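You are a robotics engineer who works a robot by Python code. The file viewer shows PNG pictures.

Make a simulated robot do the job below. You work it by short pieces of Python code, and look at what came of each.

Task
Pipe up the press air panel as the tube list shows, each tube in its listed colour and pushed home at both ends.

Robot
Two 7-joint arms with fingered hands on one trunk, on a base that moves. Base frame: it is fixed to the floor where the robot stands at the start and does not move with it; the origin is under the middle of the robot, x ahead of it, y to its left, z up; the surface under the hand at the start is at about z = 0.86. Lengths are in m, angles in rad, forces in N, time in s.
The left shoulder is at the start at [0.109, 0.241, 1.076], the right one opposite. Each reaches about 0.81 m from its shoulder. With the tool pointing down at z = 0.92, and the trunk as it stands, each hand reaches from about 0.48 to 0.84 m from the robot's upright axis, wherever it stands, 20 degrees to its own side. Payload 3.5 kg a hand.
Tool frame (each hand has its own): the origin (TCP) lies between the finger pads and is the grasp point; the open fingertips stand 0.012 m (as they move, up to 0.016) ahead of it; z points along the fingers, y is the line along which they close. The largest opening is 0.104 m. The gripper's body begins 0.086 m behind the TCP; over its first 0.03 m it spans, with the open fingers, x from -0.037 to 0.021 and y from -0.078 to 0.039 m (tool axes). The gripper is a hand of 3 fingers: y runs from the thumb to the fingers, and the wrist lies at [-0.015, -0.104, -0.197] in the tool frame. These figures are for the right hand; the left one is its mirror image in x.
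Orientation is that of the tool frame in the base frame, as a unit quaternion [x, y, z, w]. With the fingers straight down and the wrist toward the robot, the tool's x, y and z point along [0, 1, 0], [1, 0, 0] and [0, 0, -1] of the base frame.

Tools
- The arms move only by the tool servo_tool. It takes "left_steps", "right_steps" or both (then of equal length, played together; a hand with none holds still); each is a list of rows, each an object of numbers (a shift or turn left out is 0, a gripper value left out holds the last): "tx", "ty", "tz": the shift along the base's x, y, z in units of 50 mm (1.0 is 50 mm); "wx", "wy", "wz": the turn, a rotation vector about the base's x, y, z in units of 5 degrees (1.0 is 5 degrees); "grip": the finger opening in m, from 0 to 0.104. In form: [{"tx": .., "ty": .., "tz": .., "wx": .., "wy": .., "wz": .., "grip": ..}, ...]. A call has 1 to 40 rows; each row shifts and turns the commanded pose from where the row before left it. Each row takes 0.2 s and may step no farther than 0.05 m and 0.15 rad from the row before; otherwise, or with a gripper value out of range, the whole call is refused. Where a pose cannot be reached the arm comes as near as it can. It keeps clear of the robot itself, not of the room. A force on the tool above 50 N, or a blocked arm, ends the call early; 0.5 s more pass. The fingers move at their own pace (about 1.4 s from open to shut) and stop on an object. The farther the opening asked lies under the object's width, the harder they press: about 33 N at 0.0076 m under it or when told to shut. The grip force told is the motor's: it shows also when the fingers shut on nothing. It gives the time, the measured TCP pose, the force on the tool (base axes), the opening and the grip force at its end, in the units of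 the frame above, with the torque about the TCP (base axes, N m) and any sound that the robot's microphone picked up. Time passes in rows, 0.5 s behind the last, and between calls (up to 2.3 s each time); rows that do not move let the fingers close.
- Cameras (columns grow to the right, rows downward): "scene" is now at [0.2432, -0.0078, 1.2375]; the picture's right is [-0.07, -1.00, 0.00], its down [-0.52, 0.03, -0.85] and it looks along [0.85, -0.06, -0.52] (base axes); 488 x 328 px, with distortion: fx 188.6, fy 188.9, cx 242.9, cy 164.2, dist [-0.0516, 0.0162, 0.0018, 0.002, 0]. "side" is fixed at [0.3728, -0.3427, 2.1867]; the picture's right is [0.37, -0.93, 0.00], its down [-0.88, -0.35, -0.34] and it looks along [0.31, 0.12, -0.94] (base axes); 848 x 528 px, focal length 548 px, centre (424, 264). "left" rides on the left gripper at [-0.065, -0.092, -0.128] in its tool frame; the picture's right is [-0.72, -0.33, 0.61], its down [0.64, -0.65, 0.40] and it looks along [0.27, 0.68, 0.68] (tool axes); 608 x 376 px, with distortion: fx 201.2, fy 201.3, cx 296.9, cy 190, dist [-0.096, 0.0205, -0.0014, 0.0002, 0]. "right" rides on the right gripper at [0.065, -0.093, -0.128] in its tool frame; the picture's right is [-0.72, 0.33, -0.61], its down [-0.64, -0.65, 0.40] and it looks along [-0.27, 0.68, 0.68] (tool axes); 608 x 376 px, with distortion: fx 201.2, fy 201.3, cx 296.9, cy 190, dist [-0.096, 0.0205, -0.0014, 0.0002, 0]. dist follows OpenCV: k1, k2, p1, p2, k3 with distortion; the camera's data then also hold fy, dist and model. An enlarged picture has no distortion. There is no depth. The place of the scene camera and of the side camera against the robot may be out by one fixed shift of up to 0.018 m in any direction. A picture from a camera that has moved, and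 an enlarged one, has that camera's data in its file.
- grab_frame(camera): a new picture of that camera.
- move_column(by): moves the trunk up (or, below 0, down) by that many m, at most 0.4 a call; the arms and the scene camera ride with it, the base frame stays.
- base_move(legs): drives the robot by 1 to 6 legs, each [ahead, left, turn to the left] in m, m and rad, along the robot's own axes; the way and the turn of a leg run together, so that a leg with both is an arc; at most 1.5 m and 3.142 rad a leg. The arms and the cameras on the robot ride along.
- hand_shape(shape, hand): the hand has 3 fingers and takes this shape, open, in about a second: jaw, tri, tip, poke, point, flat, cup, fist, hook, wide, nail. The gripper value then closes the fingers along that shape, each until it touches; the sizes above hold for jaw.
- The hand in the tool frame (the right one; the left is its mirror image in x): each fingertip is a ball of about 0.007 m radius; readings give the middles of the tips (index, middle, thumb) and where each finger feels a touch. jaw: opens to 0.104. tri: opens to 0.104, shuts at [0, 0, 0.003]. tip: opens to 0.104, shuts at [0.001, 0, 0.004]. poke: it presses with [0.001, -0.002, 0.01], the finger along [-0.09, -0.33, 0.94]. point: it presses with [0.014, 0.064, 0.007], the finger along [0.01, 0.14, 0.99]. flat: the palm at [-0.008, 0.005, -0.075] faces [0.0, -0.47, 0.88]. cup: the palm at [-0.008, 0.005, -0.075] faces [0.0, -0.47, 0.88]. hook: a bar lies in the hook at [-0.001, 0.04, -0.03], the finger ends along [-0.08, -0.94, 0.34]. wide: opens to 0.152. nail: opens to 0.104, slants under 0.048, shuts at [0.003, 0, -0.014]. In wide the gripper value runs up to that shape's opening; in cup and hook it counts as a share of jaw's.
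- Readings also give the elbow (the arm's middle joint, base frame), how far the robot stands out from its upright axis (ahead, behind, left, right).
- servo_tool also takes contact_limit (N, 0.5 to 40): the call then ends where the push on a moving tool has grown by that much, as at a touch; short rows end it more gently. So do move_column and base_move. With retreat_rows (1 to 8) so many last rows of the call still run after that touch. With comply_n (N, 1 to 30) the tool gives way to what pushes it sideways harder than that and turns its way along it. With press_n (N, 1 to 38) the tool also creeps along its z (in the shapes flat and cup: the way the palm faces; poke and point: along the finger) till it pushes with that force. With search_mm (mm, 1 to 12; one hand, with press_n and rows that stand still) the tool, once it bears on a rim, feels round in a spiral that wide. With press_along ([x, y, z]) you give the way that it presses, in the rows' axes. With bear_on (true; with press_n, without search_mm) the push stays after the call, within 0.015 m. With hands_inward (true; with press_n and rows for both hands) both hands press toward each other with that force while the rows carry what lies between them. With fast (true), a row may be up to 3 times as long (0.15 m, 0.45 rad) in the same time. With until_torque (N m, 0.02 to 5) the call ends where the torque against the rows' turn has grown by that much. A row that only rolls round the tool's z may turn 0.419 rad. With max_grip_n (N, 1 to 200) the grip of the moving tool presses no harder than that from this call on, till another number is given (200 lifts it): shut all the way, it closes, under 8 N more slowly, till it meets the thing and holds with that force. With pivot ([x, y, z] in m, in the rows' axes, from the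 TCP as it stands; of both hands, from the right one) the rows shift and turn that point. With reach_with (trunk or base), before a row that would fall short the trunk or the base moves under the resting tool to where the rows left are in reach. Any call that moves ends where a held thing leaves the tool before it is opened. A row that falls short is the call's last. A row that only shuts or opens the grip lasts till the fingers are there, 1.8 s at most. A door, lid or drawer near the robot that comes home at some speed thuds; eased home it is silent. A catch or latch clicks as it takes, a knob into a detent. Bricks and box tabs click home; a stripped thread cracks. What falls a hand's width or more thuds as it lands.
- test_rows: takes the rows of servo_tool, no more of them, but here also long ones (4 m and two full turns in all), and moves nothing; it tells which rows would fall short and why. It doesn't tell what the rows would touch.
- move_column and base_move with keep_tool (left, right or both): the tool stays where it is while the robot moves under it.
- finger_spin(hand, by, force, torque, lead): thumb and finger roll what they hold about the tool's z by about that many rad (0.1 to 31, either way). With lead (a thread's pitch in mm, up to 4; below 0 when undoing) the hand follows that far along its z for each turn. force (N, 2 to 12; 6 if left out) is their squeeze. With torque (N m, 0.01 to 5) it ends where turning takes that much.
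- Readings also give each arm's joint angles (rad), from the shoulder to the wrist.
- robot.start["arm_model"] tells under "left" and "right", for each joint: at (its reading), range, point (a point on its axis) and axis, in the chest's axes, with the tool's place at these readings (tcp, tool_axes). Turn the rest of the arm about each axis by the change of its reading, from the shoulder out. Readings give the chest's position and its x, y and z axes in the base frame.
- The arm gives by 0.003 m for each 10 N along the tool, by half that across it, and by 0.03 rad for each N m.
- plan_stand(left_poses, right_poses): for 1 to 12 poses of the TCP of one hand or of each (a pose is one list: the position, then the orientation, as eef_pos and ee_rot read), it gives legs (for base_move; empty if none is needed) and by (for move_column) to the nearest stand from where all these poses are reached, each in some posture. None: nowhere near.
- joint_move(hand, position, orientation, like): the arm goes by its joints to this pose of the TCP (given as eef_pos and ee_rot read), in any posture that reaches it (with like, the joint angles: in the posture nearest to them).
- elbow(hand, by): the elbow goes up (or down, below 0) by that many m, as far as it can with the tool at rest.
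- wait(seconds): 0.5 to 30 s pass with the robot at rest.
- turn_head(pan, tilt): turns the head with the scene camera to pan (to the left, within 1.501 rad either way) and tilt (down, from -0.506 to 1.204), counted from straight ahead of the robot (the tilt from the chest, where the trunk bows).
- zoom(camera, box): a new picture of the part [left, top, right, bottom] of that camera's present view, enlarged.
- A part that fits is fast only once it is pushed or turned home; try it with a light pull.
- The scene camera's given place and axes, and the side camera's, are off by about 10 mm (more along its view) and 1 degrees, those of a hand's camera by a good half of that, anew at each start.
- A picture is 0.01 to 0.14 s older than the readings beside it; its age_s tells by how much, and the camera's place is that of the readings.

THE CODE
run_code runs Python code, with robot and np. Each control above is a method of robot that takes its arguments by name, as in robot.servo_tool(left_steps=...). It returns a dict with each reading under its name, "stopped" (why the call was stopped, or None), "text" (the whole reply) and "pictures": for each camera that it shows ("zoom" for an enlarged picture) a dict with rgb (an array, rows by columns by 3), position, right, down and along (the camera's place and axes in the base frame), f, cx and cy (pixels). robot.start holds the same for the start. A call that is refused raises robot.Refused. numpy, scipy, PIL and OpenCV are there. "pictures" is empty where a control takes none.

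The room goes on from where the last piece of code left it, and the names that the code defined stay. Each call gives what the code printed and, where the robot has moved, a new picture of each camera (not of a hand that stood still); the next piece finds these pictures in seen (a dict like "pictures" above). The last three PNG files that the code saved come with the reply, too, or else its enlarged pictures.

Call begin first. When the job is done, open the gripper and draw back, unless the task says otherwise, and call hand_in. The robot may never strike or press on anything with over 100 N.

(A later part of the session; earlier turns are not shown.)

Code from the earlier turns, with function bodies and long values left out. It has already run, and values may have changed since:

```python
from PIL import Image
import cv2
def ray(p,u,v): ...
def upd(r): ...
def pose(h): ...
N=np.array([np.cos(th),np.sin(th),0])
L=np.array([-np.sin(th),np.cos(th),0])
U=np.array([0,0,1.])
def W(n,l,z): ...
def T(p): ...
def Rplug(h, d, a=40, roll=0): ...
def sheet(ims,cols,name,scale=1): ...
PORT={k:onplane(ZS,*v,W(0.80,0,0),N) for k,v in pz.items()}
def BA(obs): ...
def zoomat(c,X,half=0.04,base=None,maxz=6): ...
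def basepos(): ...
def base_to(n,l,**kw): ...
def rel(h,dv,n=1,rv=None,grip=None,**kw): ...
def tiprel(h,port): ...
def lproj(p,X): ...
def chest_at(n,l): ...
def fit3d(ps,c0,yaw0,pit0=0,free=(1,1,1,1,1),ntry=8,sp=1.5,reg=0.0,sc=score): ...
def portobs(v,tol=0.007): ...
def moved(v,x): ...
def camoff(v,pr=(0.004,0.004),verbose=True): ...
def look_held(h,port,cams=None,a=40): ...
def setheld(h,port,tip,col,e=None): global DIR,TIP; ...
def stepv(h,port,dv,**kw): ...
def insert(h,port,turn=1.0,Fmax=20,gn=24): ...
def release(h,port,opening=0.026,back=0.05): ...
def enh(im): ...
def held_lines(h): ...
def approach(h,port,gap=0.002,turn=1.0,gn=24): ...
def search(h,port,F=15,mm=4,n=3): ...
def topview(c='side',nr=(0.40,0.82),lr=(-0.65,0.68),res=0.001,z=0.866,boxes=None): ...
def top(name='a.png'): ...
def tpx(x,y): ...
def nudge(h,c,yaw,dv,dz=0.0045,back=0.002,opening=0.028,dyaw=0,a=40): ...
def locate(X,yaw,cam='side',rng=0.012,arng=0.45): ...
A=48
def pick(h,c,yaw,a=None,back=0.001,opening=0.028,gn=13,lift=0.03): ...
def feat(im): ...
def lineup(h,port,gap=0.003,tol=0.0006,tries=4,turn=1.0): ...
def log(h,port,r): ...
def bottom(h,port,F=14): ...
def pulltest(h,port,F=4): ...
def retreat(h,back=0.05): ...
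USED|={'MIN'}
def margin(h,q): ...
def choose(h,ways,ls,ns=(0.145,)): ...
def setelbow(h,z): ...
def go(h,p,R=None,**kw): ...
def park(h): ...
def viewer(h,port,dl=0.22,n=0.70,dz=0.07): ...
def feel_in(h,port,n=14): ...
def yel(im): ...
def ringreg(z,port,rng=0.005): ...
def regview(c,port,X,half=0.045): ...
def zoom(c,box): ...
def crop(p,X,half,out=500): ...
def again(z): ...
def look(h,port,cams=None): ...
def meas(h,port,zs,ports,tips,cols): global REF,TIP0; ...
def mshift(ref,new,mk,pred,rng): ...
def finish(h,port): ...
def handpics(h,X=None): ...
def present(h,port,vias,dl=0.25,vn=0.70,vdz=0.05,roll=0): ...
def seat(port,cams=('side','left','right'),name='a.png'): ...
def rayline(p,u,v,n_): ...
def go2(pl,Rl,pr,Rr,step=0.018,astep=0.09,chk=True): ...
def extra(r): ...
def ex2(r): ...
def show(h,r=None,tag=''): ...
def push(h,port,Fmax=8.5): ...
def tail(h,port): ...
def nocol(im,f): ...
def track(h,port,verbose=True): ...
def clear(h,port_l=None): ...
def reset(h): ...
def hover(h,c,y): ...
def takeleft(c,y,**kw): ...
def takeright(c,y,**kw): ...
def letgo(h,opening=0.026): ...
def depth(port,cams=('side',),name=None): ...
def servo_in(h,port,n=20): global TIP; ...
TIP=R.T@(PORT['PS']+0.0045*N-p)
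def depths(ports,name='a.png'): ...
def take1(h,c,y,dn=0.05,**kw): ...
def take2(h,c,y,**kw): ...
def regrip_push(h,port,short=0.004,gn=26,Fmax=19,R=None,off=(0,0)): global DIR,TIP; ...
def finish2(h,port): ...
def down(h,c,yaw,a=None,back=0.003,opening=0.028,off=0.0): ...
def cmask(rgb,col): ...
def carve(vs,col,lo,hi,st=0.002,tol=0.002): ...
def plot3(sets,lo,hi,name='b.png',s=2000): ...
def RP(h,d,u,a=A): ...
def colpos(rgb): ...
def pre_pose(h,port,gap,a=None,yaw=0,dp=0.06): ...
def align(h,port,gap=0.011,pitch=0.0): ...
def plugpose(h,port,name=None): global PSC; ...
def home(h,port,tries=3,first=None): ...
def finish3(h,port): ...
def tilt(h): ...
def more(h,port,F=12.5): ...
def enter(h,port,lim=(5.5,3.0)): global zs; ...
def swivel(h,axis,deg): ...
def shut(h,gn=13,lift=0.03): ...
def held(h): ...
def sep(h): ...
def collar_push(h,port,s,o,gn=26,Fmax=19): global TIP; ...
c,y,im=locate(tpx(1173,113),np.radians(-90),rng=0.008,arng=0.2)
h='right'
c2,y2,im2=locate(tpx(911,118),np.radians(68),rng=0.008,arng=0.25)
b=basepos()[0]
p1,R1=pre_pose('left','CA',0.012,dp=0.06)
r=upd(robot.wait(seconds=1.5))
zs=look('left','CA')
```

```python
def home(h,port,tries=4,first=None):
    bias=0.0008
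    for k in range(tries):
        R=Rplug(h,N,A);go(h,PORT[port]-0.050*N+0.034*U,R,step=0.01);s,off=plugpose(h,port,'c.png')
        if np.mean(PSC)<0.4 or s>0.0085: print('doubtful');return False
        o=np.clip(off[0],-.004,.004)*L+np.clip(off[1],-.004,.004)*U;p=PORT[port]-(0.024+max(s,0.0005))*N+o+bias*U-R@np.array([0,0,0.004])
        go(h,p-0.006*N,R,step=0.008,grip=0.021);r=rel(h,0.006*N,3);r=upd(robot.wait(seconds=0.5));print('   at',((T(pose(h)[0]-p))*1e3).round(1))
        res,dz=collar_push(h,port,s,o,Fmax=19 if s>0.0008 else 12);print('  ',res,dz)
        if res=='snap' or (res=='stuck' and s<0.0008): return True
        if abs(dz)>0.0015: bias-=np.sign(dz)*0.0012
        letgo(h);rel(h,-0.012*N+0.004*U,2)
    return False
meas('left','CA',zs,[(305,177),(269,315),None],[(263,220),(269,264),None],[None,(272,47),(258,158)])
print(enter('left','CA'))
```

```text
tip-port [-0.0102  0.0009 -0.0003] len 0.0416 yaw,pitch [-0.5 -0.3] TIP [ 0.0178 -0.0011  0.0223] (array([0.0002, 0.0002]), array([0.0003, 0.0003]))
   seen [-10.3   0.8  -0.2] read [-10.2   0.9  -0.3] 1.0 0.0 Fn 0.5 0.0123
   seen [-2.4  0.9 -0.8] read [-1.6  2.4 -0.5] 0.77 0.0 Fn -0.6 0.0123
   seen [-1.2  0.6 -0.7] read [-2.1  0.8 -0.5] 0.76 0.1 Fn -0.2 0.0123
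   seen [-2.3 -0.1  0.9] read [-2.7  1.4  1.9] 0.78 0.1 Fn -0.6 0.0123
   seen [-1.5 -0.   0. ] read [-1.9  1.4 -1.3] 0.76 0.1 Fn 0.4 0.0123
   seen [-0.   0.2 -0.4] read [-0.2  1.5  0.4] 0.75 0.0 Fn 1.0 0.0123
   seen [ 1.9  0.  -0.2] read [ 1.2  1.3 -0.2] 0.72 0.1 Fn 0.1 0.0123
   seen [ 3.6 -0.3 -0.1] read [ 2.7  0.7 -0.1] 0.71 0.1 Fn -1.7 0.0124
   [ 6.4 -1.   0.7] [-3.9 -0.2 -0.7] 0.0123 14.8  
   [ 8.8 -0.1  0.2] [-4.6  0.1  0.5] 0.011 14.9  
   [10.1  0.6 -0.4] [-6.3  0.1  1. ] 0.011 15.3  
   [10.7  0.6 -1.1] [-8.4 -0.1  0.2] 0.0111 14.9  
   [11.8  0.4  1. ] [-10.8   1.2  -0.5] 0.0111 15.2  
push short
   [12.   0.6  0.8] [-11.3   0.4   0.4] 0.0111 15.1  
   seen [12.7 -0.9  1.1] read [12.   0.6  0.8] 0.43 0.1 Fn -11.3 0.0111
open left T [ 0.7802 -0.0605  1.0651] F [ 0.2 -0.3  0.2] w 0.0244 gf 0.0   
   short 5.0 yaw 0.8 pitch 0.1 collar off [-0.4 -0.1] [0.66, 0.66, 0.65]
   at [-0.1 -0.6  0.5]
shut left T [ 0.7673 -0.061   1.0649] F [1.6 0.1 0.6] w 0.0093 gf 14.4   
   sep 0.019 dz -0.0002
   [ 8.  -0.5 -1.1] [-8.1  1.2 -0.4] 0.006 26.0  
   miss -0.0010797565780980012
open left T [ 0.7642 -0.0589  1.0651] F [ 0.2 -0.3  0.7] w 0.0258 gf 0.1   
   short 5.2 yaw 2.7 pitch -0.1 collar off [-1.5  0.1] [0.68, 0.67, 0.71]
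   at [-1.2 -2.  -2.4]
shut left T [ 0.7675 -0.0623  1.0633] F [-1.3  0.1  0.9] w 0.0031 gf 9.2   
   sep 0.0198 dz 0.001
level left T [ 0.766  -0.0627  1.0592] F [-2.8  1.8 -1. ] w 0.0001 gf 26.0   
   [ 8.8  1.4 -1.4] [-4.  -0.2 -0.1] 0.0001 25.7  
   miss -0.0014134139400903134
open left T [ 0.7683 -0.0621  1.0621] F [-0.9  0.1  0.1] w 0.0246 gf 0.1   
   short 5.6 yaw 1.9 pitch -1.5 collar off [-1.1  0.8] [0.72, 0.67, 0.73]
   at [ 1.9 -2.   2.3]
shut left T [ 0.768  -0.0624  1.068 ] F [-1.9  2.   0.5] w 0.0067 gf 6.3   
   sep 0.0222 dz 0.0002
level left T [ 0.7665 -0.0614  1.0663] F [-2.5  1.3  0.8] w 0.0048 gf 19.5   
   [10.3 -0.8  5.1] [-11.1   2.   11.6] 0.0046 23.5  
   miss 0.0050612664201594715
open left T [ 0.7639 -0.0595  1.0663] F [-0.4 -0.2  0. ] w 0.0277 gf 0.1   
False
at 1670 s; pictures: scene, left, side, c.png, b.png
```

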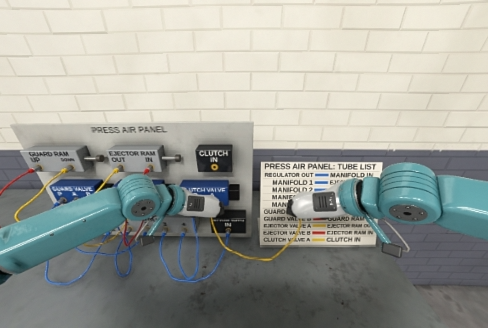

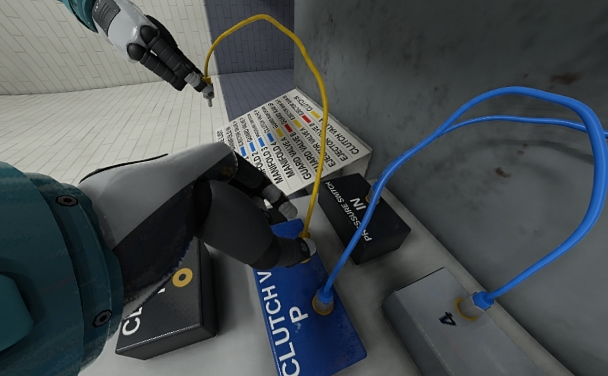

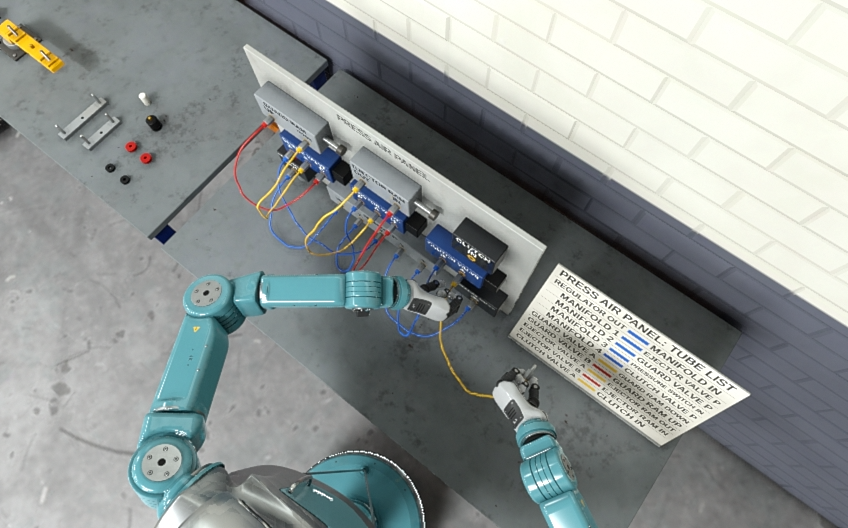

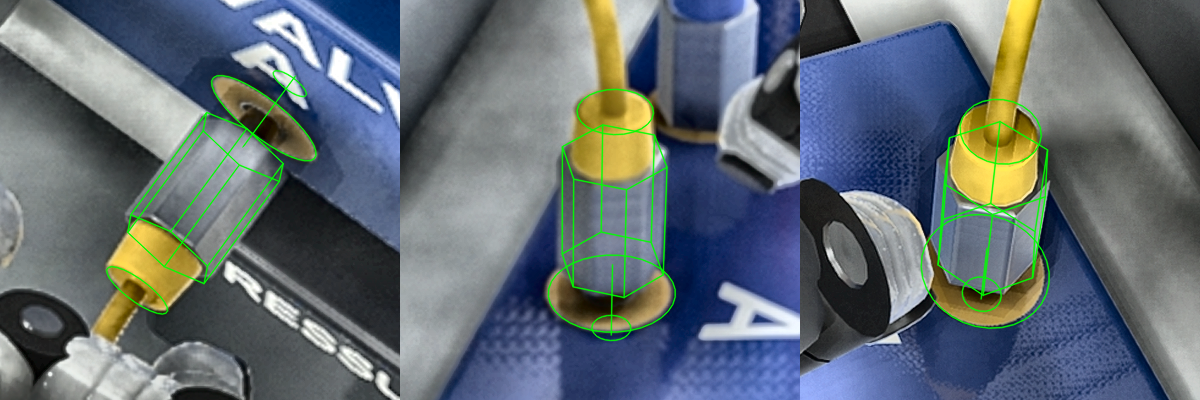

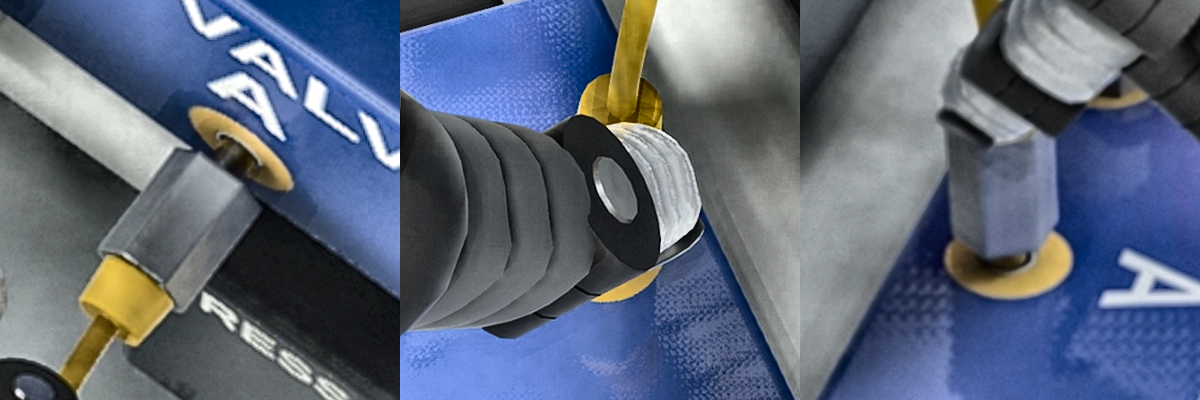

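```python
def collar_err(h,g,col='y',name=None):
    # where the collar (middle g) stands against the pinch point, by the hand's own camera
    z=crop(zoomat(h,g,0.03),g,0.03,500);m=cmask(z['rgb'],col).astype(np.uint8);m=cv2.morphologyEx(m,cv2.MORPH_CLOSE,np.ones((7,7),np.uint8))
    m=cv2.morphologyEx(m,cv2.MORPH_OPEN,cv2.getStructuringElement(cv2.MORPH_ELLIPSE,(51,51)));n_,lab,st,cen=cv2.connectedComponentsWithStats(m)
    if n_<2: return None,z
    k=1+np.argmin([np.hypot(*(c_-(250,230))) for c_ in cen[1:]]);u=st[k,0]+st[k,2]/2;v=st[k,1]+45
    o_,r_=ray(z,u,v);X=o_+r_*(((g-0.004*N)-o_)@N)/(r_@N);p,R=pose(h);e=T(X+0.004*N-(p+R@np.array([0,0,0.004])))
    im=enh(z['rgb']);cv2.circle(im,(int(u),int(v)),5,(0,255,0),2)
    for y_ in(-0.01,0,0.01): cv2.circle(im,tuple(int(a) for a in lproj(z,(p+R@np.array([0,y_,0.004]))[None])[0]),4,(255,0,255),2)
    return e,im
h,port='left','CA';R=Rplug(h,N,A)
go(h,PORT[port]-0.050*N+0.034*U,R,step=0.01);s,off=plugpose(h,port)
o=off[0]*L+off[1]*U;g=PORT[port]-(0.024+s)*N+o;p=g+0.0005*U-R@np.array([0,0,0.004])
go(h,p-0.006*N,R,step=0.008,grip=0.024);r=rel(h,0.006*N,3);r=upd(robot.wait(seconds=0.5));print((T(pose(h)[0]-p)*1e3).round(1))
e,im=collar_err(h,g);print(e)
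X=PORT[port]-0.025*N
sheet([enh(crop(zoomat(k,X,0.035),X,0.035,500)['rgb']) for k in('side','right')]+[im],3,'a.png')
```

```text
short 5.9 yaw 1.4 pitch 3.2 collar off [-0.8 -1.8] [0.73, 0.68, 0.67]
[-1.1  0.7  1.7]
[ 0.0011  0.006  -0.0006]
at 1674 s; pictures: scene, left, side, a.png
```

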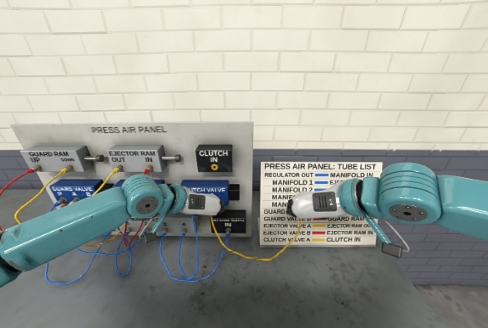

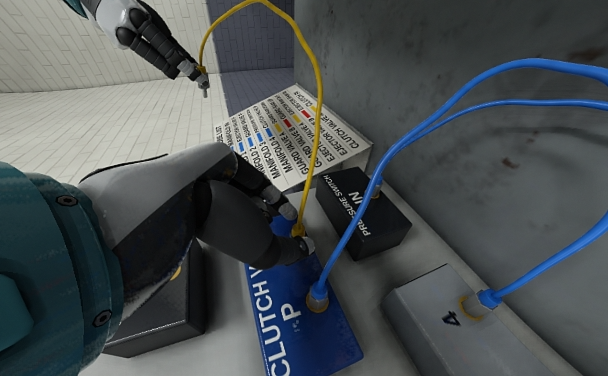

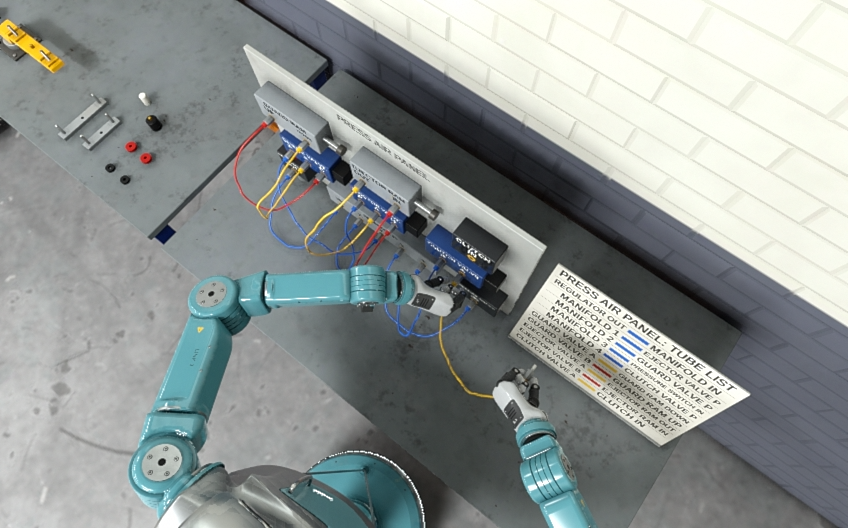

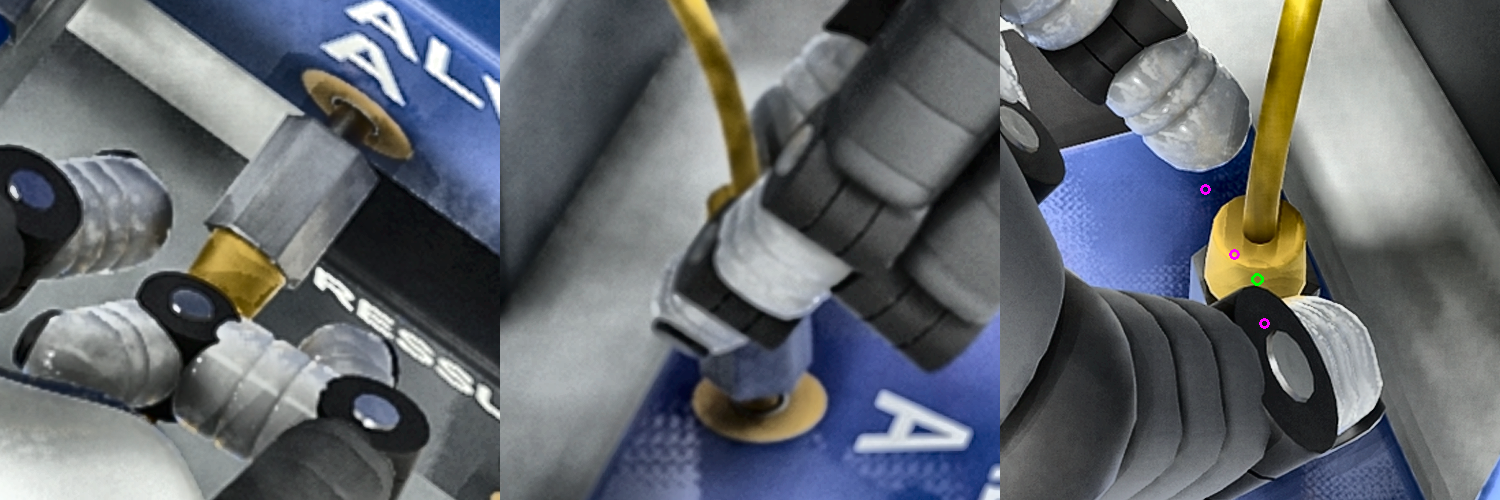

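```python
def collar_push(h,port,s,o,gn=26,Fmax=19):
    global TIP
    z0=pose(h)[0][2]
    r=rel(h,[0,0,0],1,grip=0.0,max_grip_n=14);r=upd(robot.wait(seconds=0.5));show(h,r,'shut');dz=pose(h)[0][2]-z0;print('   sep',round(sep(h),4),'dz',round(dz,4))
    if abs(dz)>0.002 or sep(h)<0.017: return 'miss',dz
    r=rel(h,[0,0,0],1,grip=0.0,max_grip_n=gn)
    if np.linalg.norm(o)>0.0008: r=rel(h,-0.7*o,2);show(h,r,'level')
    p0,R0=pose(h);TIP=R0.T@(PORT[port]+(0.014-s)*N-p0);Fn=T(r[h+'_ft_force'])
    for i in range(14):
        lat=np.sign(Fn[1:])*np.clip(abs(Fn[1:])-0.6,0,3)*0.0004
        r=rel(h,0.002*N+lat[0]*L+lat[1]*U,1);Fn=log(h,port,r);t=tiprel(h,port)
        if 'snap' in r['text']: return 'snap',0
        if r[h+'_gripper_width']<0.001: return 'miss',t[2]
        if r['stopped'] or Fn[0]<-Fmax or t[0]>0.022 or abs(Fn[2])>8 or abs(t[2])>0.005: return 'stuck',t[2]
    return 'stuck',0
res=collar_push(h,port,s,o);print(res)
if res[0]=='snap': tail(h,port)
else: letgo(h)
_=seat(port,name='b.png')
```

```text
shut left T [ 0.7657 -0.0598  1.0631] F [-0.1 -0.9  0.1] w 0.0082 gf 14.4   
   sep 0.0217 dz -0.0012
level left T [ 0.7661 -0.0596  1.0643] F [-0.6  0.3 -0.5] w 0.0072 gf 25.9   
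   [ 8.6 -0.3 -0.1] [-4.   0.8 -0.4] 0.0073 26.4  
   [8.5 0.1 0. ] [-6.9  0.4 -0.3] 0.0073 26.0  
   [ 8.4 -0.8  0.4] [-8.9 -0.1  0.8] 0.0073 26.2  
   [ 9.  -1.1  0.8] [-11.   0.   0.] 0.0074 26.4  
   [10.4 -1.8  0.7] [-15.3   1.    1.4] 0.0074 26.1  
   [11.5 -1.4  0. ] [-17.4   0.5   1.2] 0.0074 26.3  
   [11.5 -0.7 -0. ] [-18.9   1.5   1.1] 0.0074 25.9  
   [14.  -1.5  0.4] [-21.2   1.    2. ] 0.0074 26.3  
('stuck', np.float64(0.00044713118515304906))
open left T [ 0.7678 -0.0581  1.0648] F [-0.6  0.2 -0.8] w 0.0278 gf 0.2
at 1684 s; pictures: scene, left, side, b.png
```

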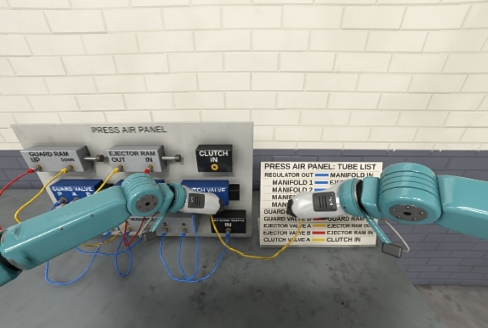

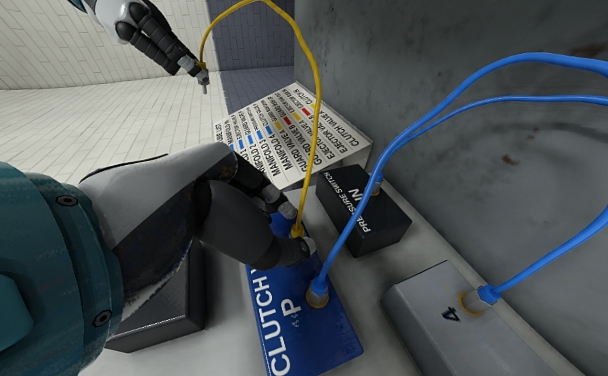

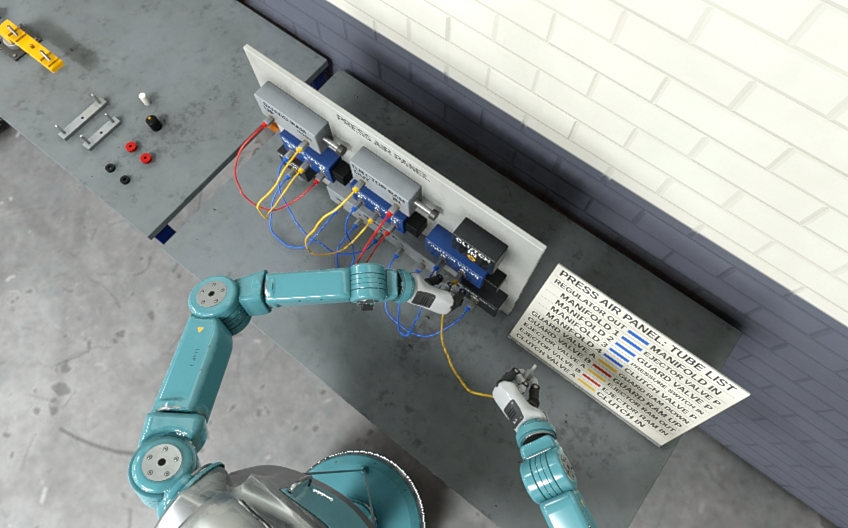

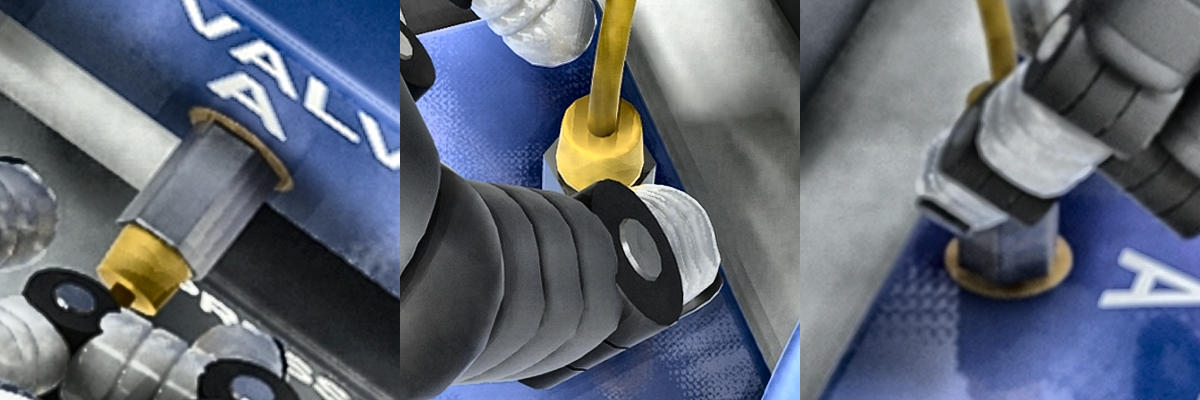

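```python
rel(h,-0.008*N+0.004*U,2);go(h,PORT[port]-0.055*N+0.04*U,R,step=0.01);s,off=plugpose(h,port,'c.png')
depths(['CA','CP','EIN','EB'],'b.png')
```

```text
short 0.4 yaw -0.6 pitch 0.1 collar off [ 0.3 -0. ] [0.73, 0.62, 0.71]
CA 0.25 0.72 | CP -0.75 0.57 | EIN 0.0 0.8 | EB -0.25 0.74 |
at 1686 s; pictures: scene, left, side, c.png, b.png
```

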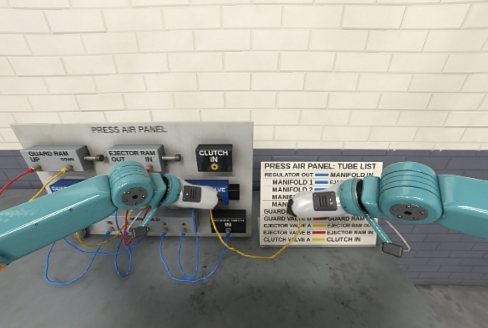

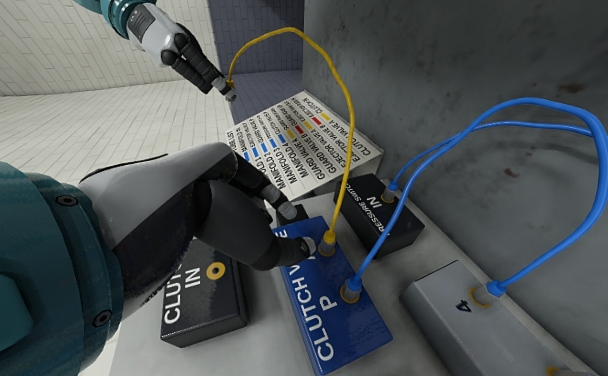

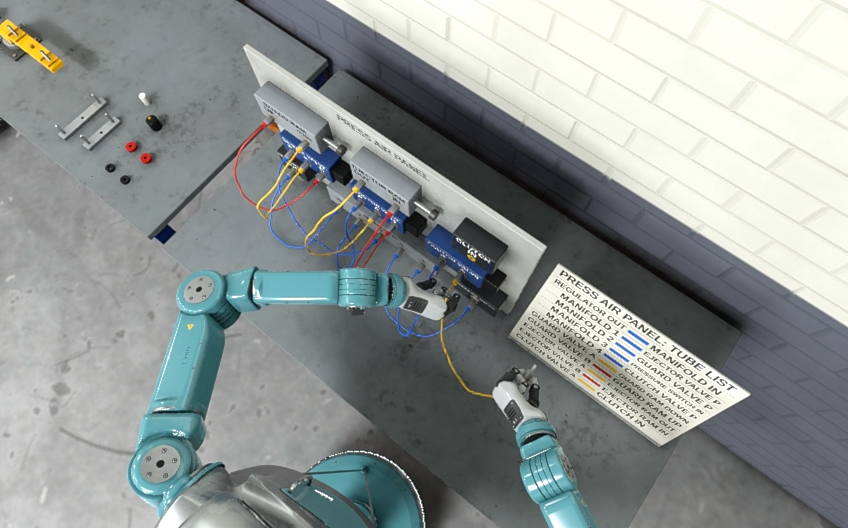

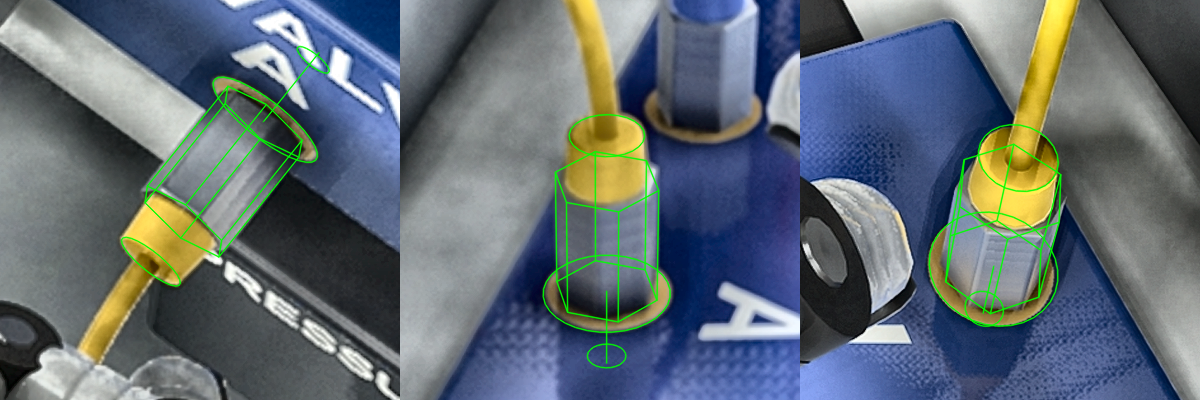

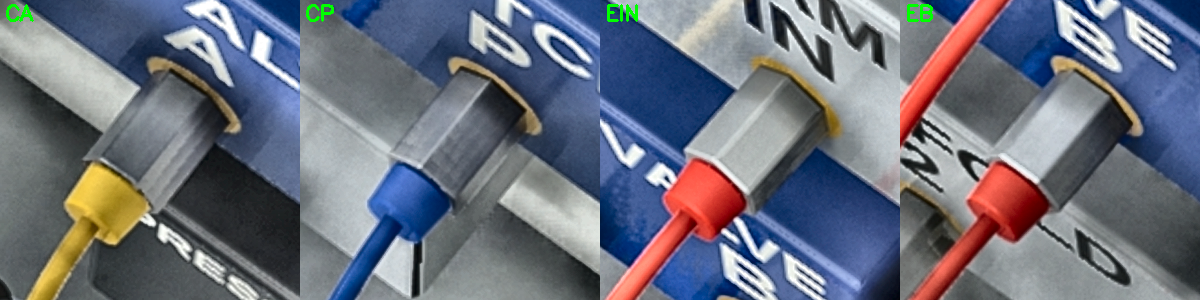

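```python
_upd0=upd
def upd(r):
    for l in r['text'].split('\n'):
        if l.startswith('heard'): print('   >>',l)
    return _upd0(r)
o=np.zeros(3);g=PORT[port]-0.0245*N;p=g+0.0005*U-R@np.array([0,0,0.004])
go(h,p-0.006*N,R,step=0.008,grip=0.024);r=rel(h,0.006*N,3);r=upd(robot.wait(seconds=0.5));print((T(pose(h)[0]-p)*1e3).round(1))
e,im=collar_err(h,g);print(e)
X=PORT[port]-0.025*N
sheet([enh(crop(zoomat(k,X,0.035),X,0.035,500)['rgb']) for k in('side','right')]+[im],3,'a.png')
```

```text
[-0.4  1.9 -0.1]
[ 0.0004 -0.0006 -0.0009]
at 1689 s; pictures: scene, left, side, a.png
```

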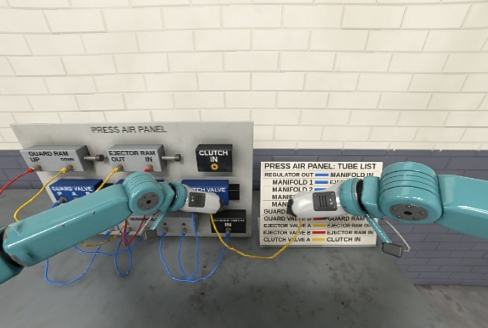

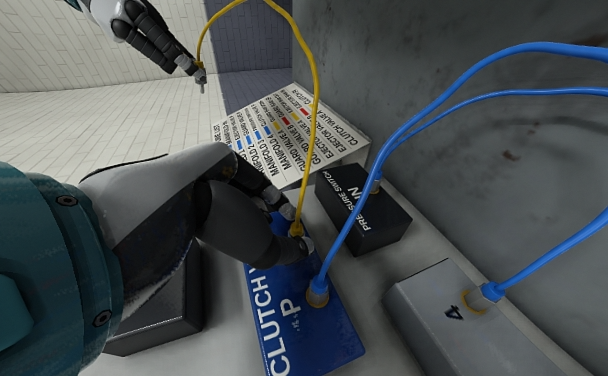

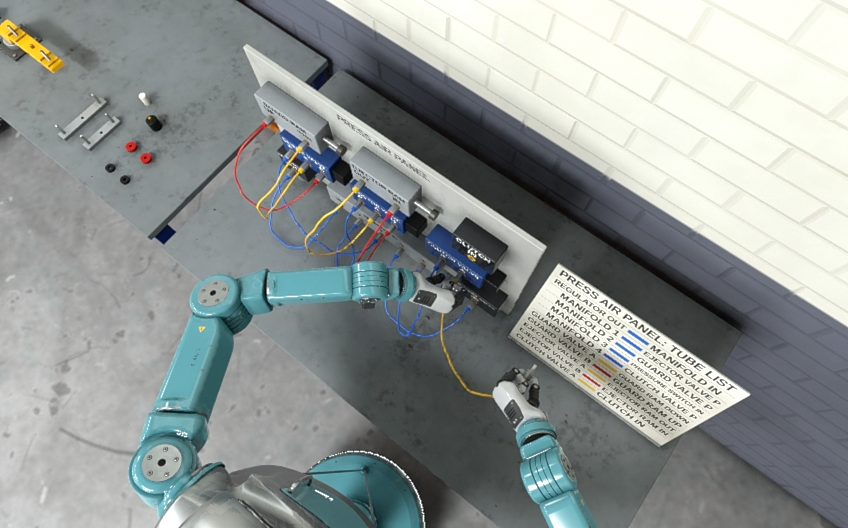

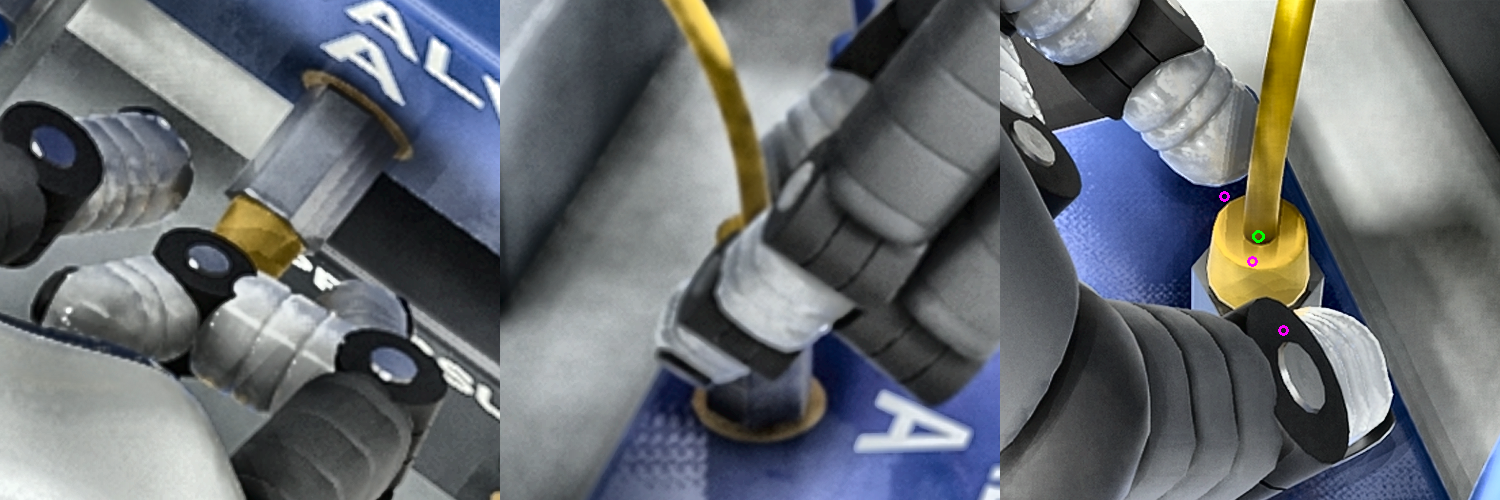

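```python
res=collar_push(h,port,0.0005,o,Fmax=17);print(res)
letgo(h);pulltest(h,port,F=6);retreat(h);USED.add(port)
s,off=plugpose(h,port,'c.png');depths(['CA','CP'],'b.png')
```

```text
shut left T [ 0.7715 -0.0575  1.0641] F [0.8 0.1 0.1] w 0.0083 gf 8.8   
   sep 0.0217 dz -0.0001
   [14.1 -0.2  0.6] [-3.4  0.1  1.2] 0.0076 23.4  
   [14.6 -1.3  1.1] [-6.1  1.1  0.9] 0.0074 26.0  
   [15.6 -2.   0.4] [-11.3   0.4   0.3] 0.0071 26.2  
   [16.1 -2.2  0.3] [-13.2   0.6   0.2] 0.0069 26.1  
   [16.7 -3.1 -0.1] [-17.1   1.1   0. ] 0.007 25.7  
('stuck', np.float64(-7.907960219077914e-05))
open left T [ 0.7716 -0.0592  1.0648] F [-0.4 -0.4  0.4] w 0.0279 gf 0.2   
   pull [(-0.5, 1.0), (-1.4, 4.4), (-2.7, 8.0)]  
back left T [ 0.7472 -0.0589  1.1084] F [ 0.3 -0.3 -0.4] w 0.0276 gf 0.1   
   short 1.1 yaw -1.9 pitch -1.1 collar off [0.9 0.5] [0.68, 0.63, 0.68]
CA 0.0 0.71 | CP -0.75 0.58 |
at 1704 s; pictures: scene, left, side, c.png, b.png
```

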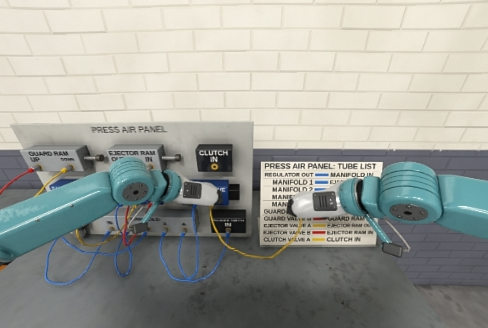

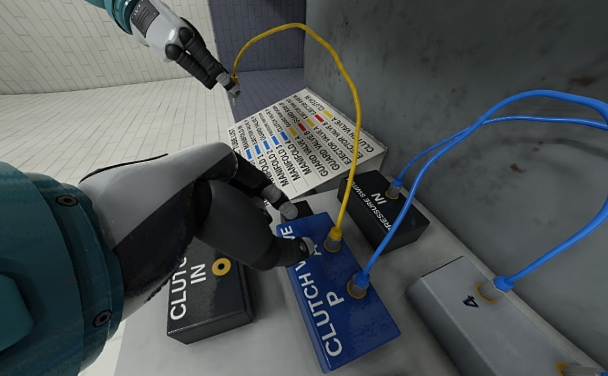

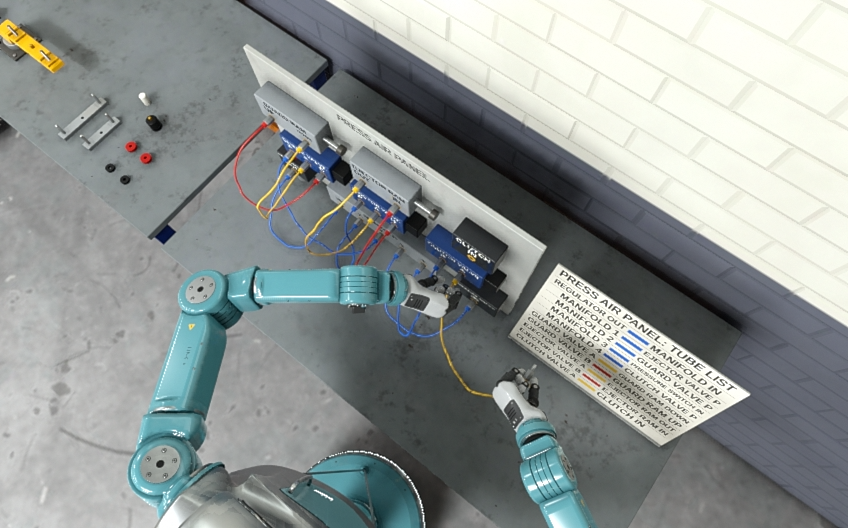

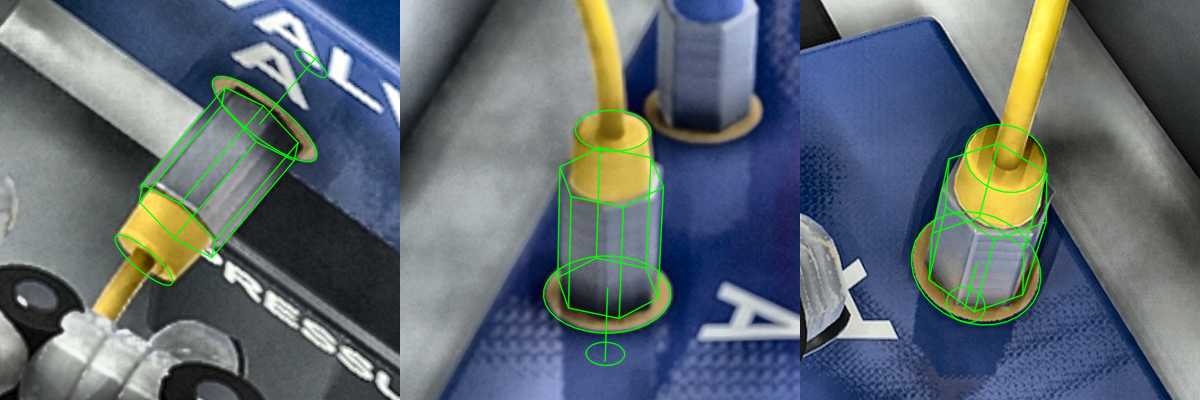

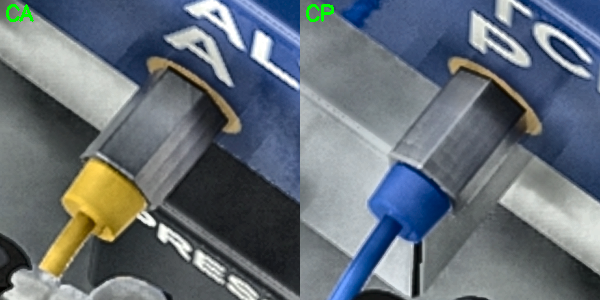

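```python
go('left',W(0.69,-0.05,1.17),Rplug('left',N,A),step=0.015)
go('left',W(0.68,0.0,1.27),Rplug('left',N,A),step=0.02);held('right')
base_to(0.145,0.01,keep_tool='right');held('right')
go('left',W(0.70,0.175,1.26),Rplug('left',N,A),step=0.02)
p1,R1=pre_pose('right','CIN',0.012,dp=0.08)
go('right',W(0.69,-0.12,1.19),R1,step=0.012);held('right')
go('right',p1-0.018*N,R1,step=0.01);go('right',p1,R1,step=0.006);r=upd(robot.wait(seconds=0.8));show('right',r);zs=look('right','CIN')
```

```text
base (array([0.1482, 0.0103]), -0.0040000000000000036) None []
 right T [ 0.7599 -0.0752  1.1849] F [-0.6 -0.9  0.4] w 0.0127 gf 5.9
at 1720 s; pictures: scene, right, left, side, a.png
```

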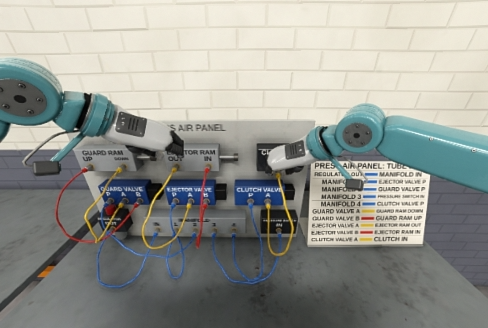

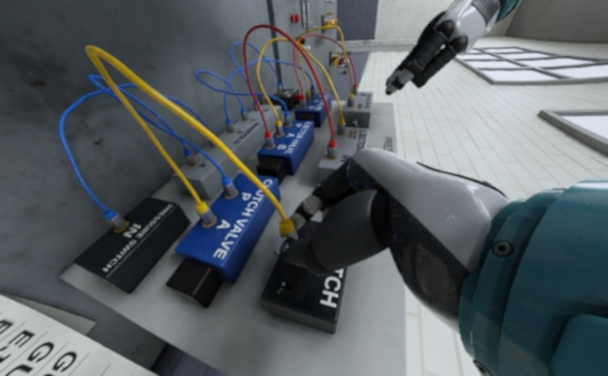

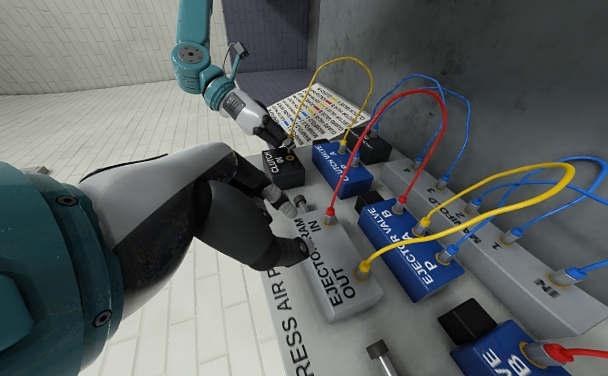

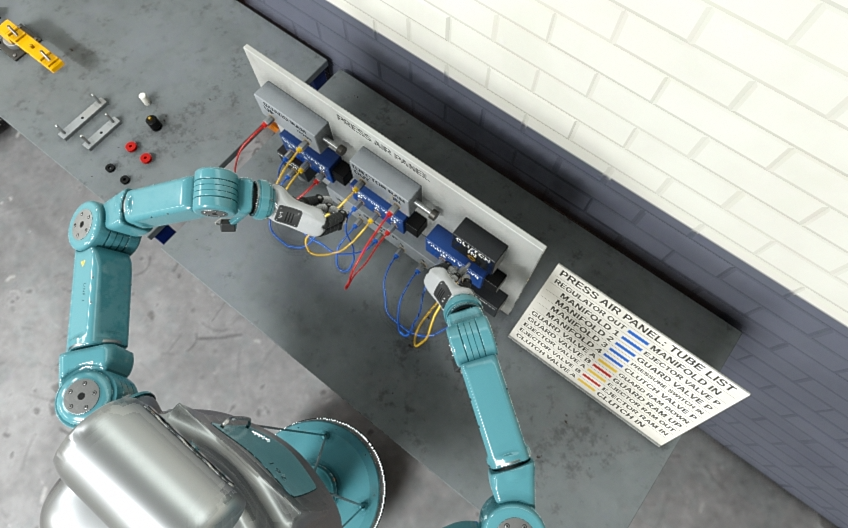

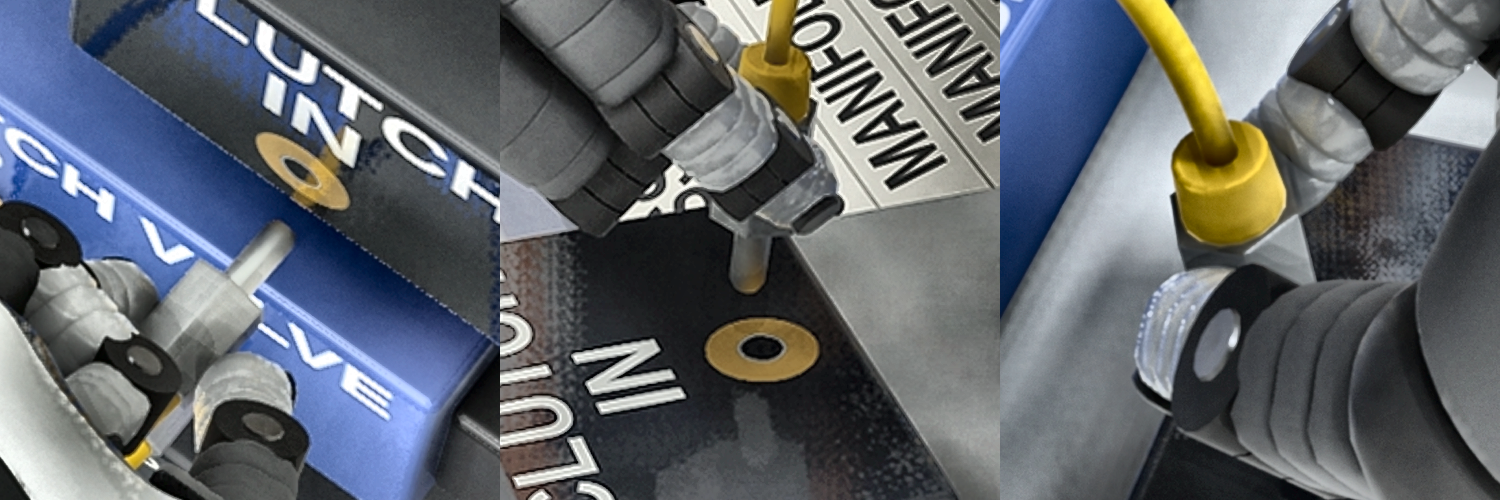

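```python
meas('right','CIN',zs,[(301,172),(262,348),None],[(284,229),(247,285),None],[None,(276,58),(219,155)])
zs=align('right','CIN',pitch=-0.5)
```

```text
tip-port [-0.0103 -0.0039  0.0012] len 0.0416 yaw,pitch [-4.   5.2] TIP [-0.0192 -0.0028  0.0221] (array([0.0001, 0.0001]), array([0.0006, 0.0006]))
 right T [ 0.7592 -0.0731  1.1854] F [-0.2 -0.6  0.5] w 0.0127 gf 5.6
at 1722 s; pictures: scene, right, side, a.png
```

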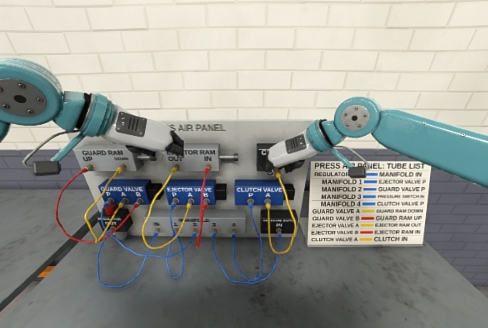

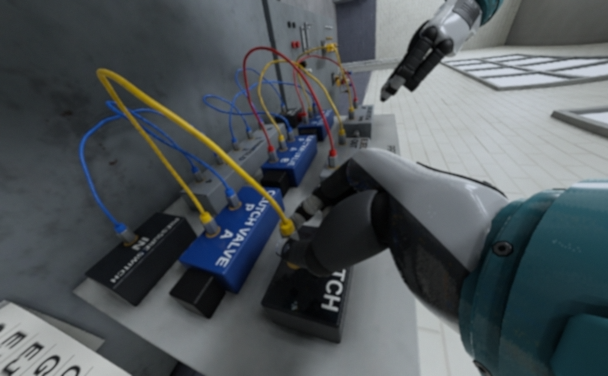

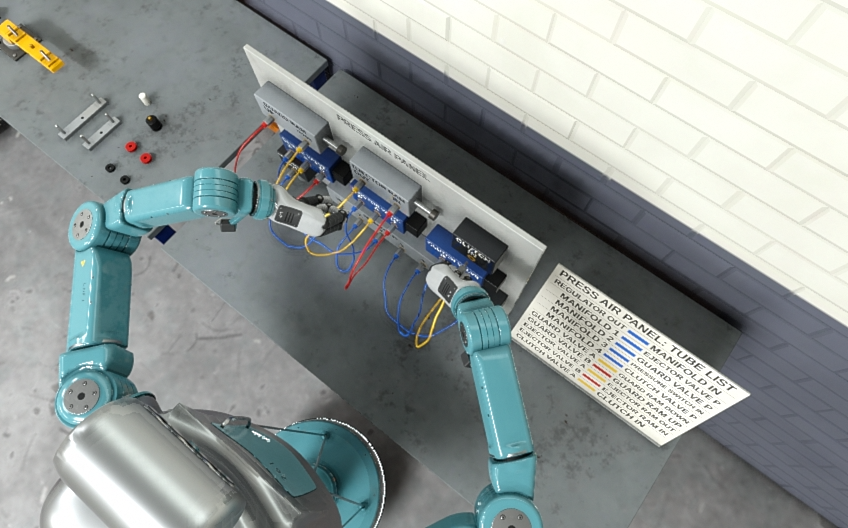

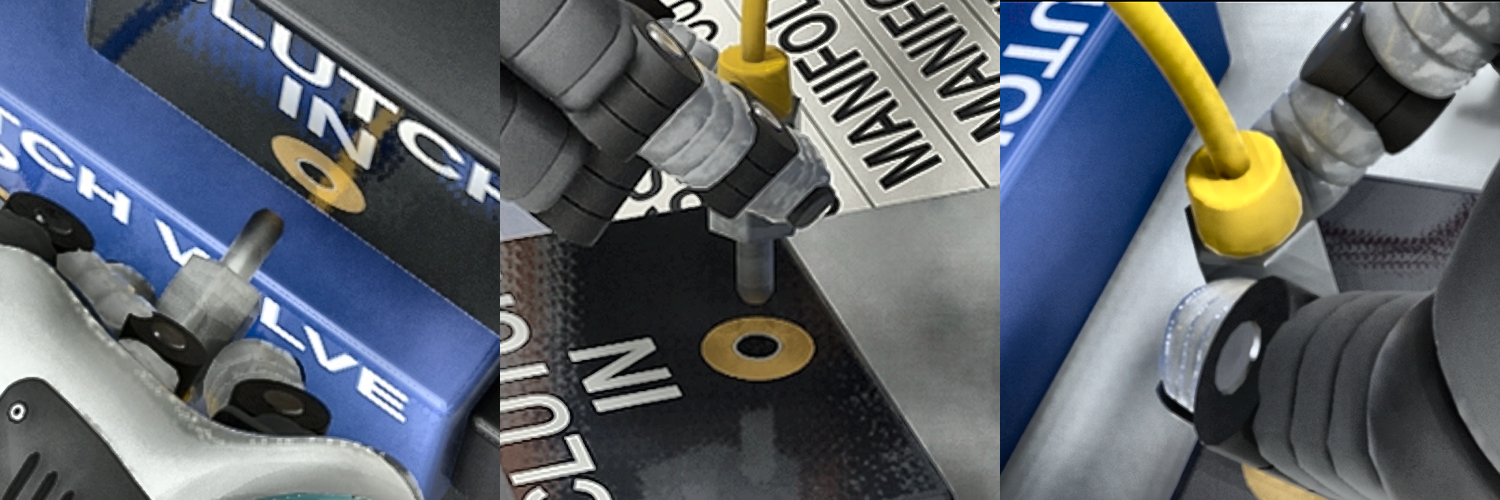

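```python
h,port='right','CIN'
meas(h,port,zs,[(319,174),(257,347),None],[(270,219),(255,295),None],[None,(253,58),(234,168)])
ok=servo_in(h,port);print(ok)
if ok:
    s_=push(h,port);print(s_)
    if s_=='short': more(h,port,11)
    t,sc=track(h,port);tr=tiprel(h,port)
    if s_=='short' and tr[0]>0.009 and (sc<0.45 or t[0]>0.007):
        letgo(h);rel(h,-0.012*N+0.004*U,2);R=Rplug(h,N,A)
        go(h,PORT[port]-0.050*N+0.034*U,R,step=0.01);s,off=plugpose(h,port,'c.png')
        o=off[0]*L+off[1]*U;g=PORT[port]-(0.024+s)*N+o;p=g+0.0005*U-R@np.array([0,0,0.004])
        go(h,p-0.006*N,R,step=0.008,grip=0.024);r=rel(h,0.006*N,3);r=upd(robot.wait(seconds=0.5));print((T(pose(h)[0]-p)*1e3).round(1))
        e,im=collar_err(h,g);print(e);X=PORT[port]-0.025*N
        sheet([enh(crop(zoomat(k,X,0.035),X,0.035,500)['rgb']) for k in('side','left')]+[im],3,'a.png')
    else: look(h,port)
else: look(h,port)
```

```text
tip-port [-0.0116  0.0017  0.0008] len 0.0407 yaw,pitch [ 3.2 -0.1] TIP [-0.0203 -0.0012  0.0203] (array([0.0002, 0.0002]), array([0.0011, 0.0011]))
   seen [-11.7   1.6   0.8] read [-11.6   1.7   0.8] 1.0 0.0 Fn -0.2 0.0127
   seen [-4.   0.7  0.7] read [-4.1 -0.1 -0. ] 0.63 0.0 Fn -0.3 0.0115
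   seen [-1.1  0.1  0.6] read [-2.2 -0.6  0.6] 0.57 0.0 Fn -0.1 0.0115
   seen [-1.9  0.5 -0.3] read [-2.1  0.9  0.3] 0.56 0.2 Fn 0.7 0.0121
   seen [-0.1  0.1 -0.8] read [-1.3  0.4 -0.7] 0.54 0.0 Fn -0.0 0.0121
   seen [-1.1  0.   0.2] read [-1.7  0.7  0.4] 0.55 0.0 Fn 1.5 0.0121
   seen [ 0.4 -0.8  0.7] read [-0.7 -0.8  2. ] 0.48 0.4 Fn -0.7 0.0111
   seen [ 2.2 -1.1  0.4] read [ 2.7 -1.7 -1.5] 0.35 0.3 Fn -0.0 0.0122
tracking lost
False
at 1728 s; pictures: scene, right, side, a.png
```

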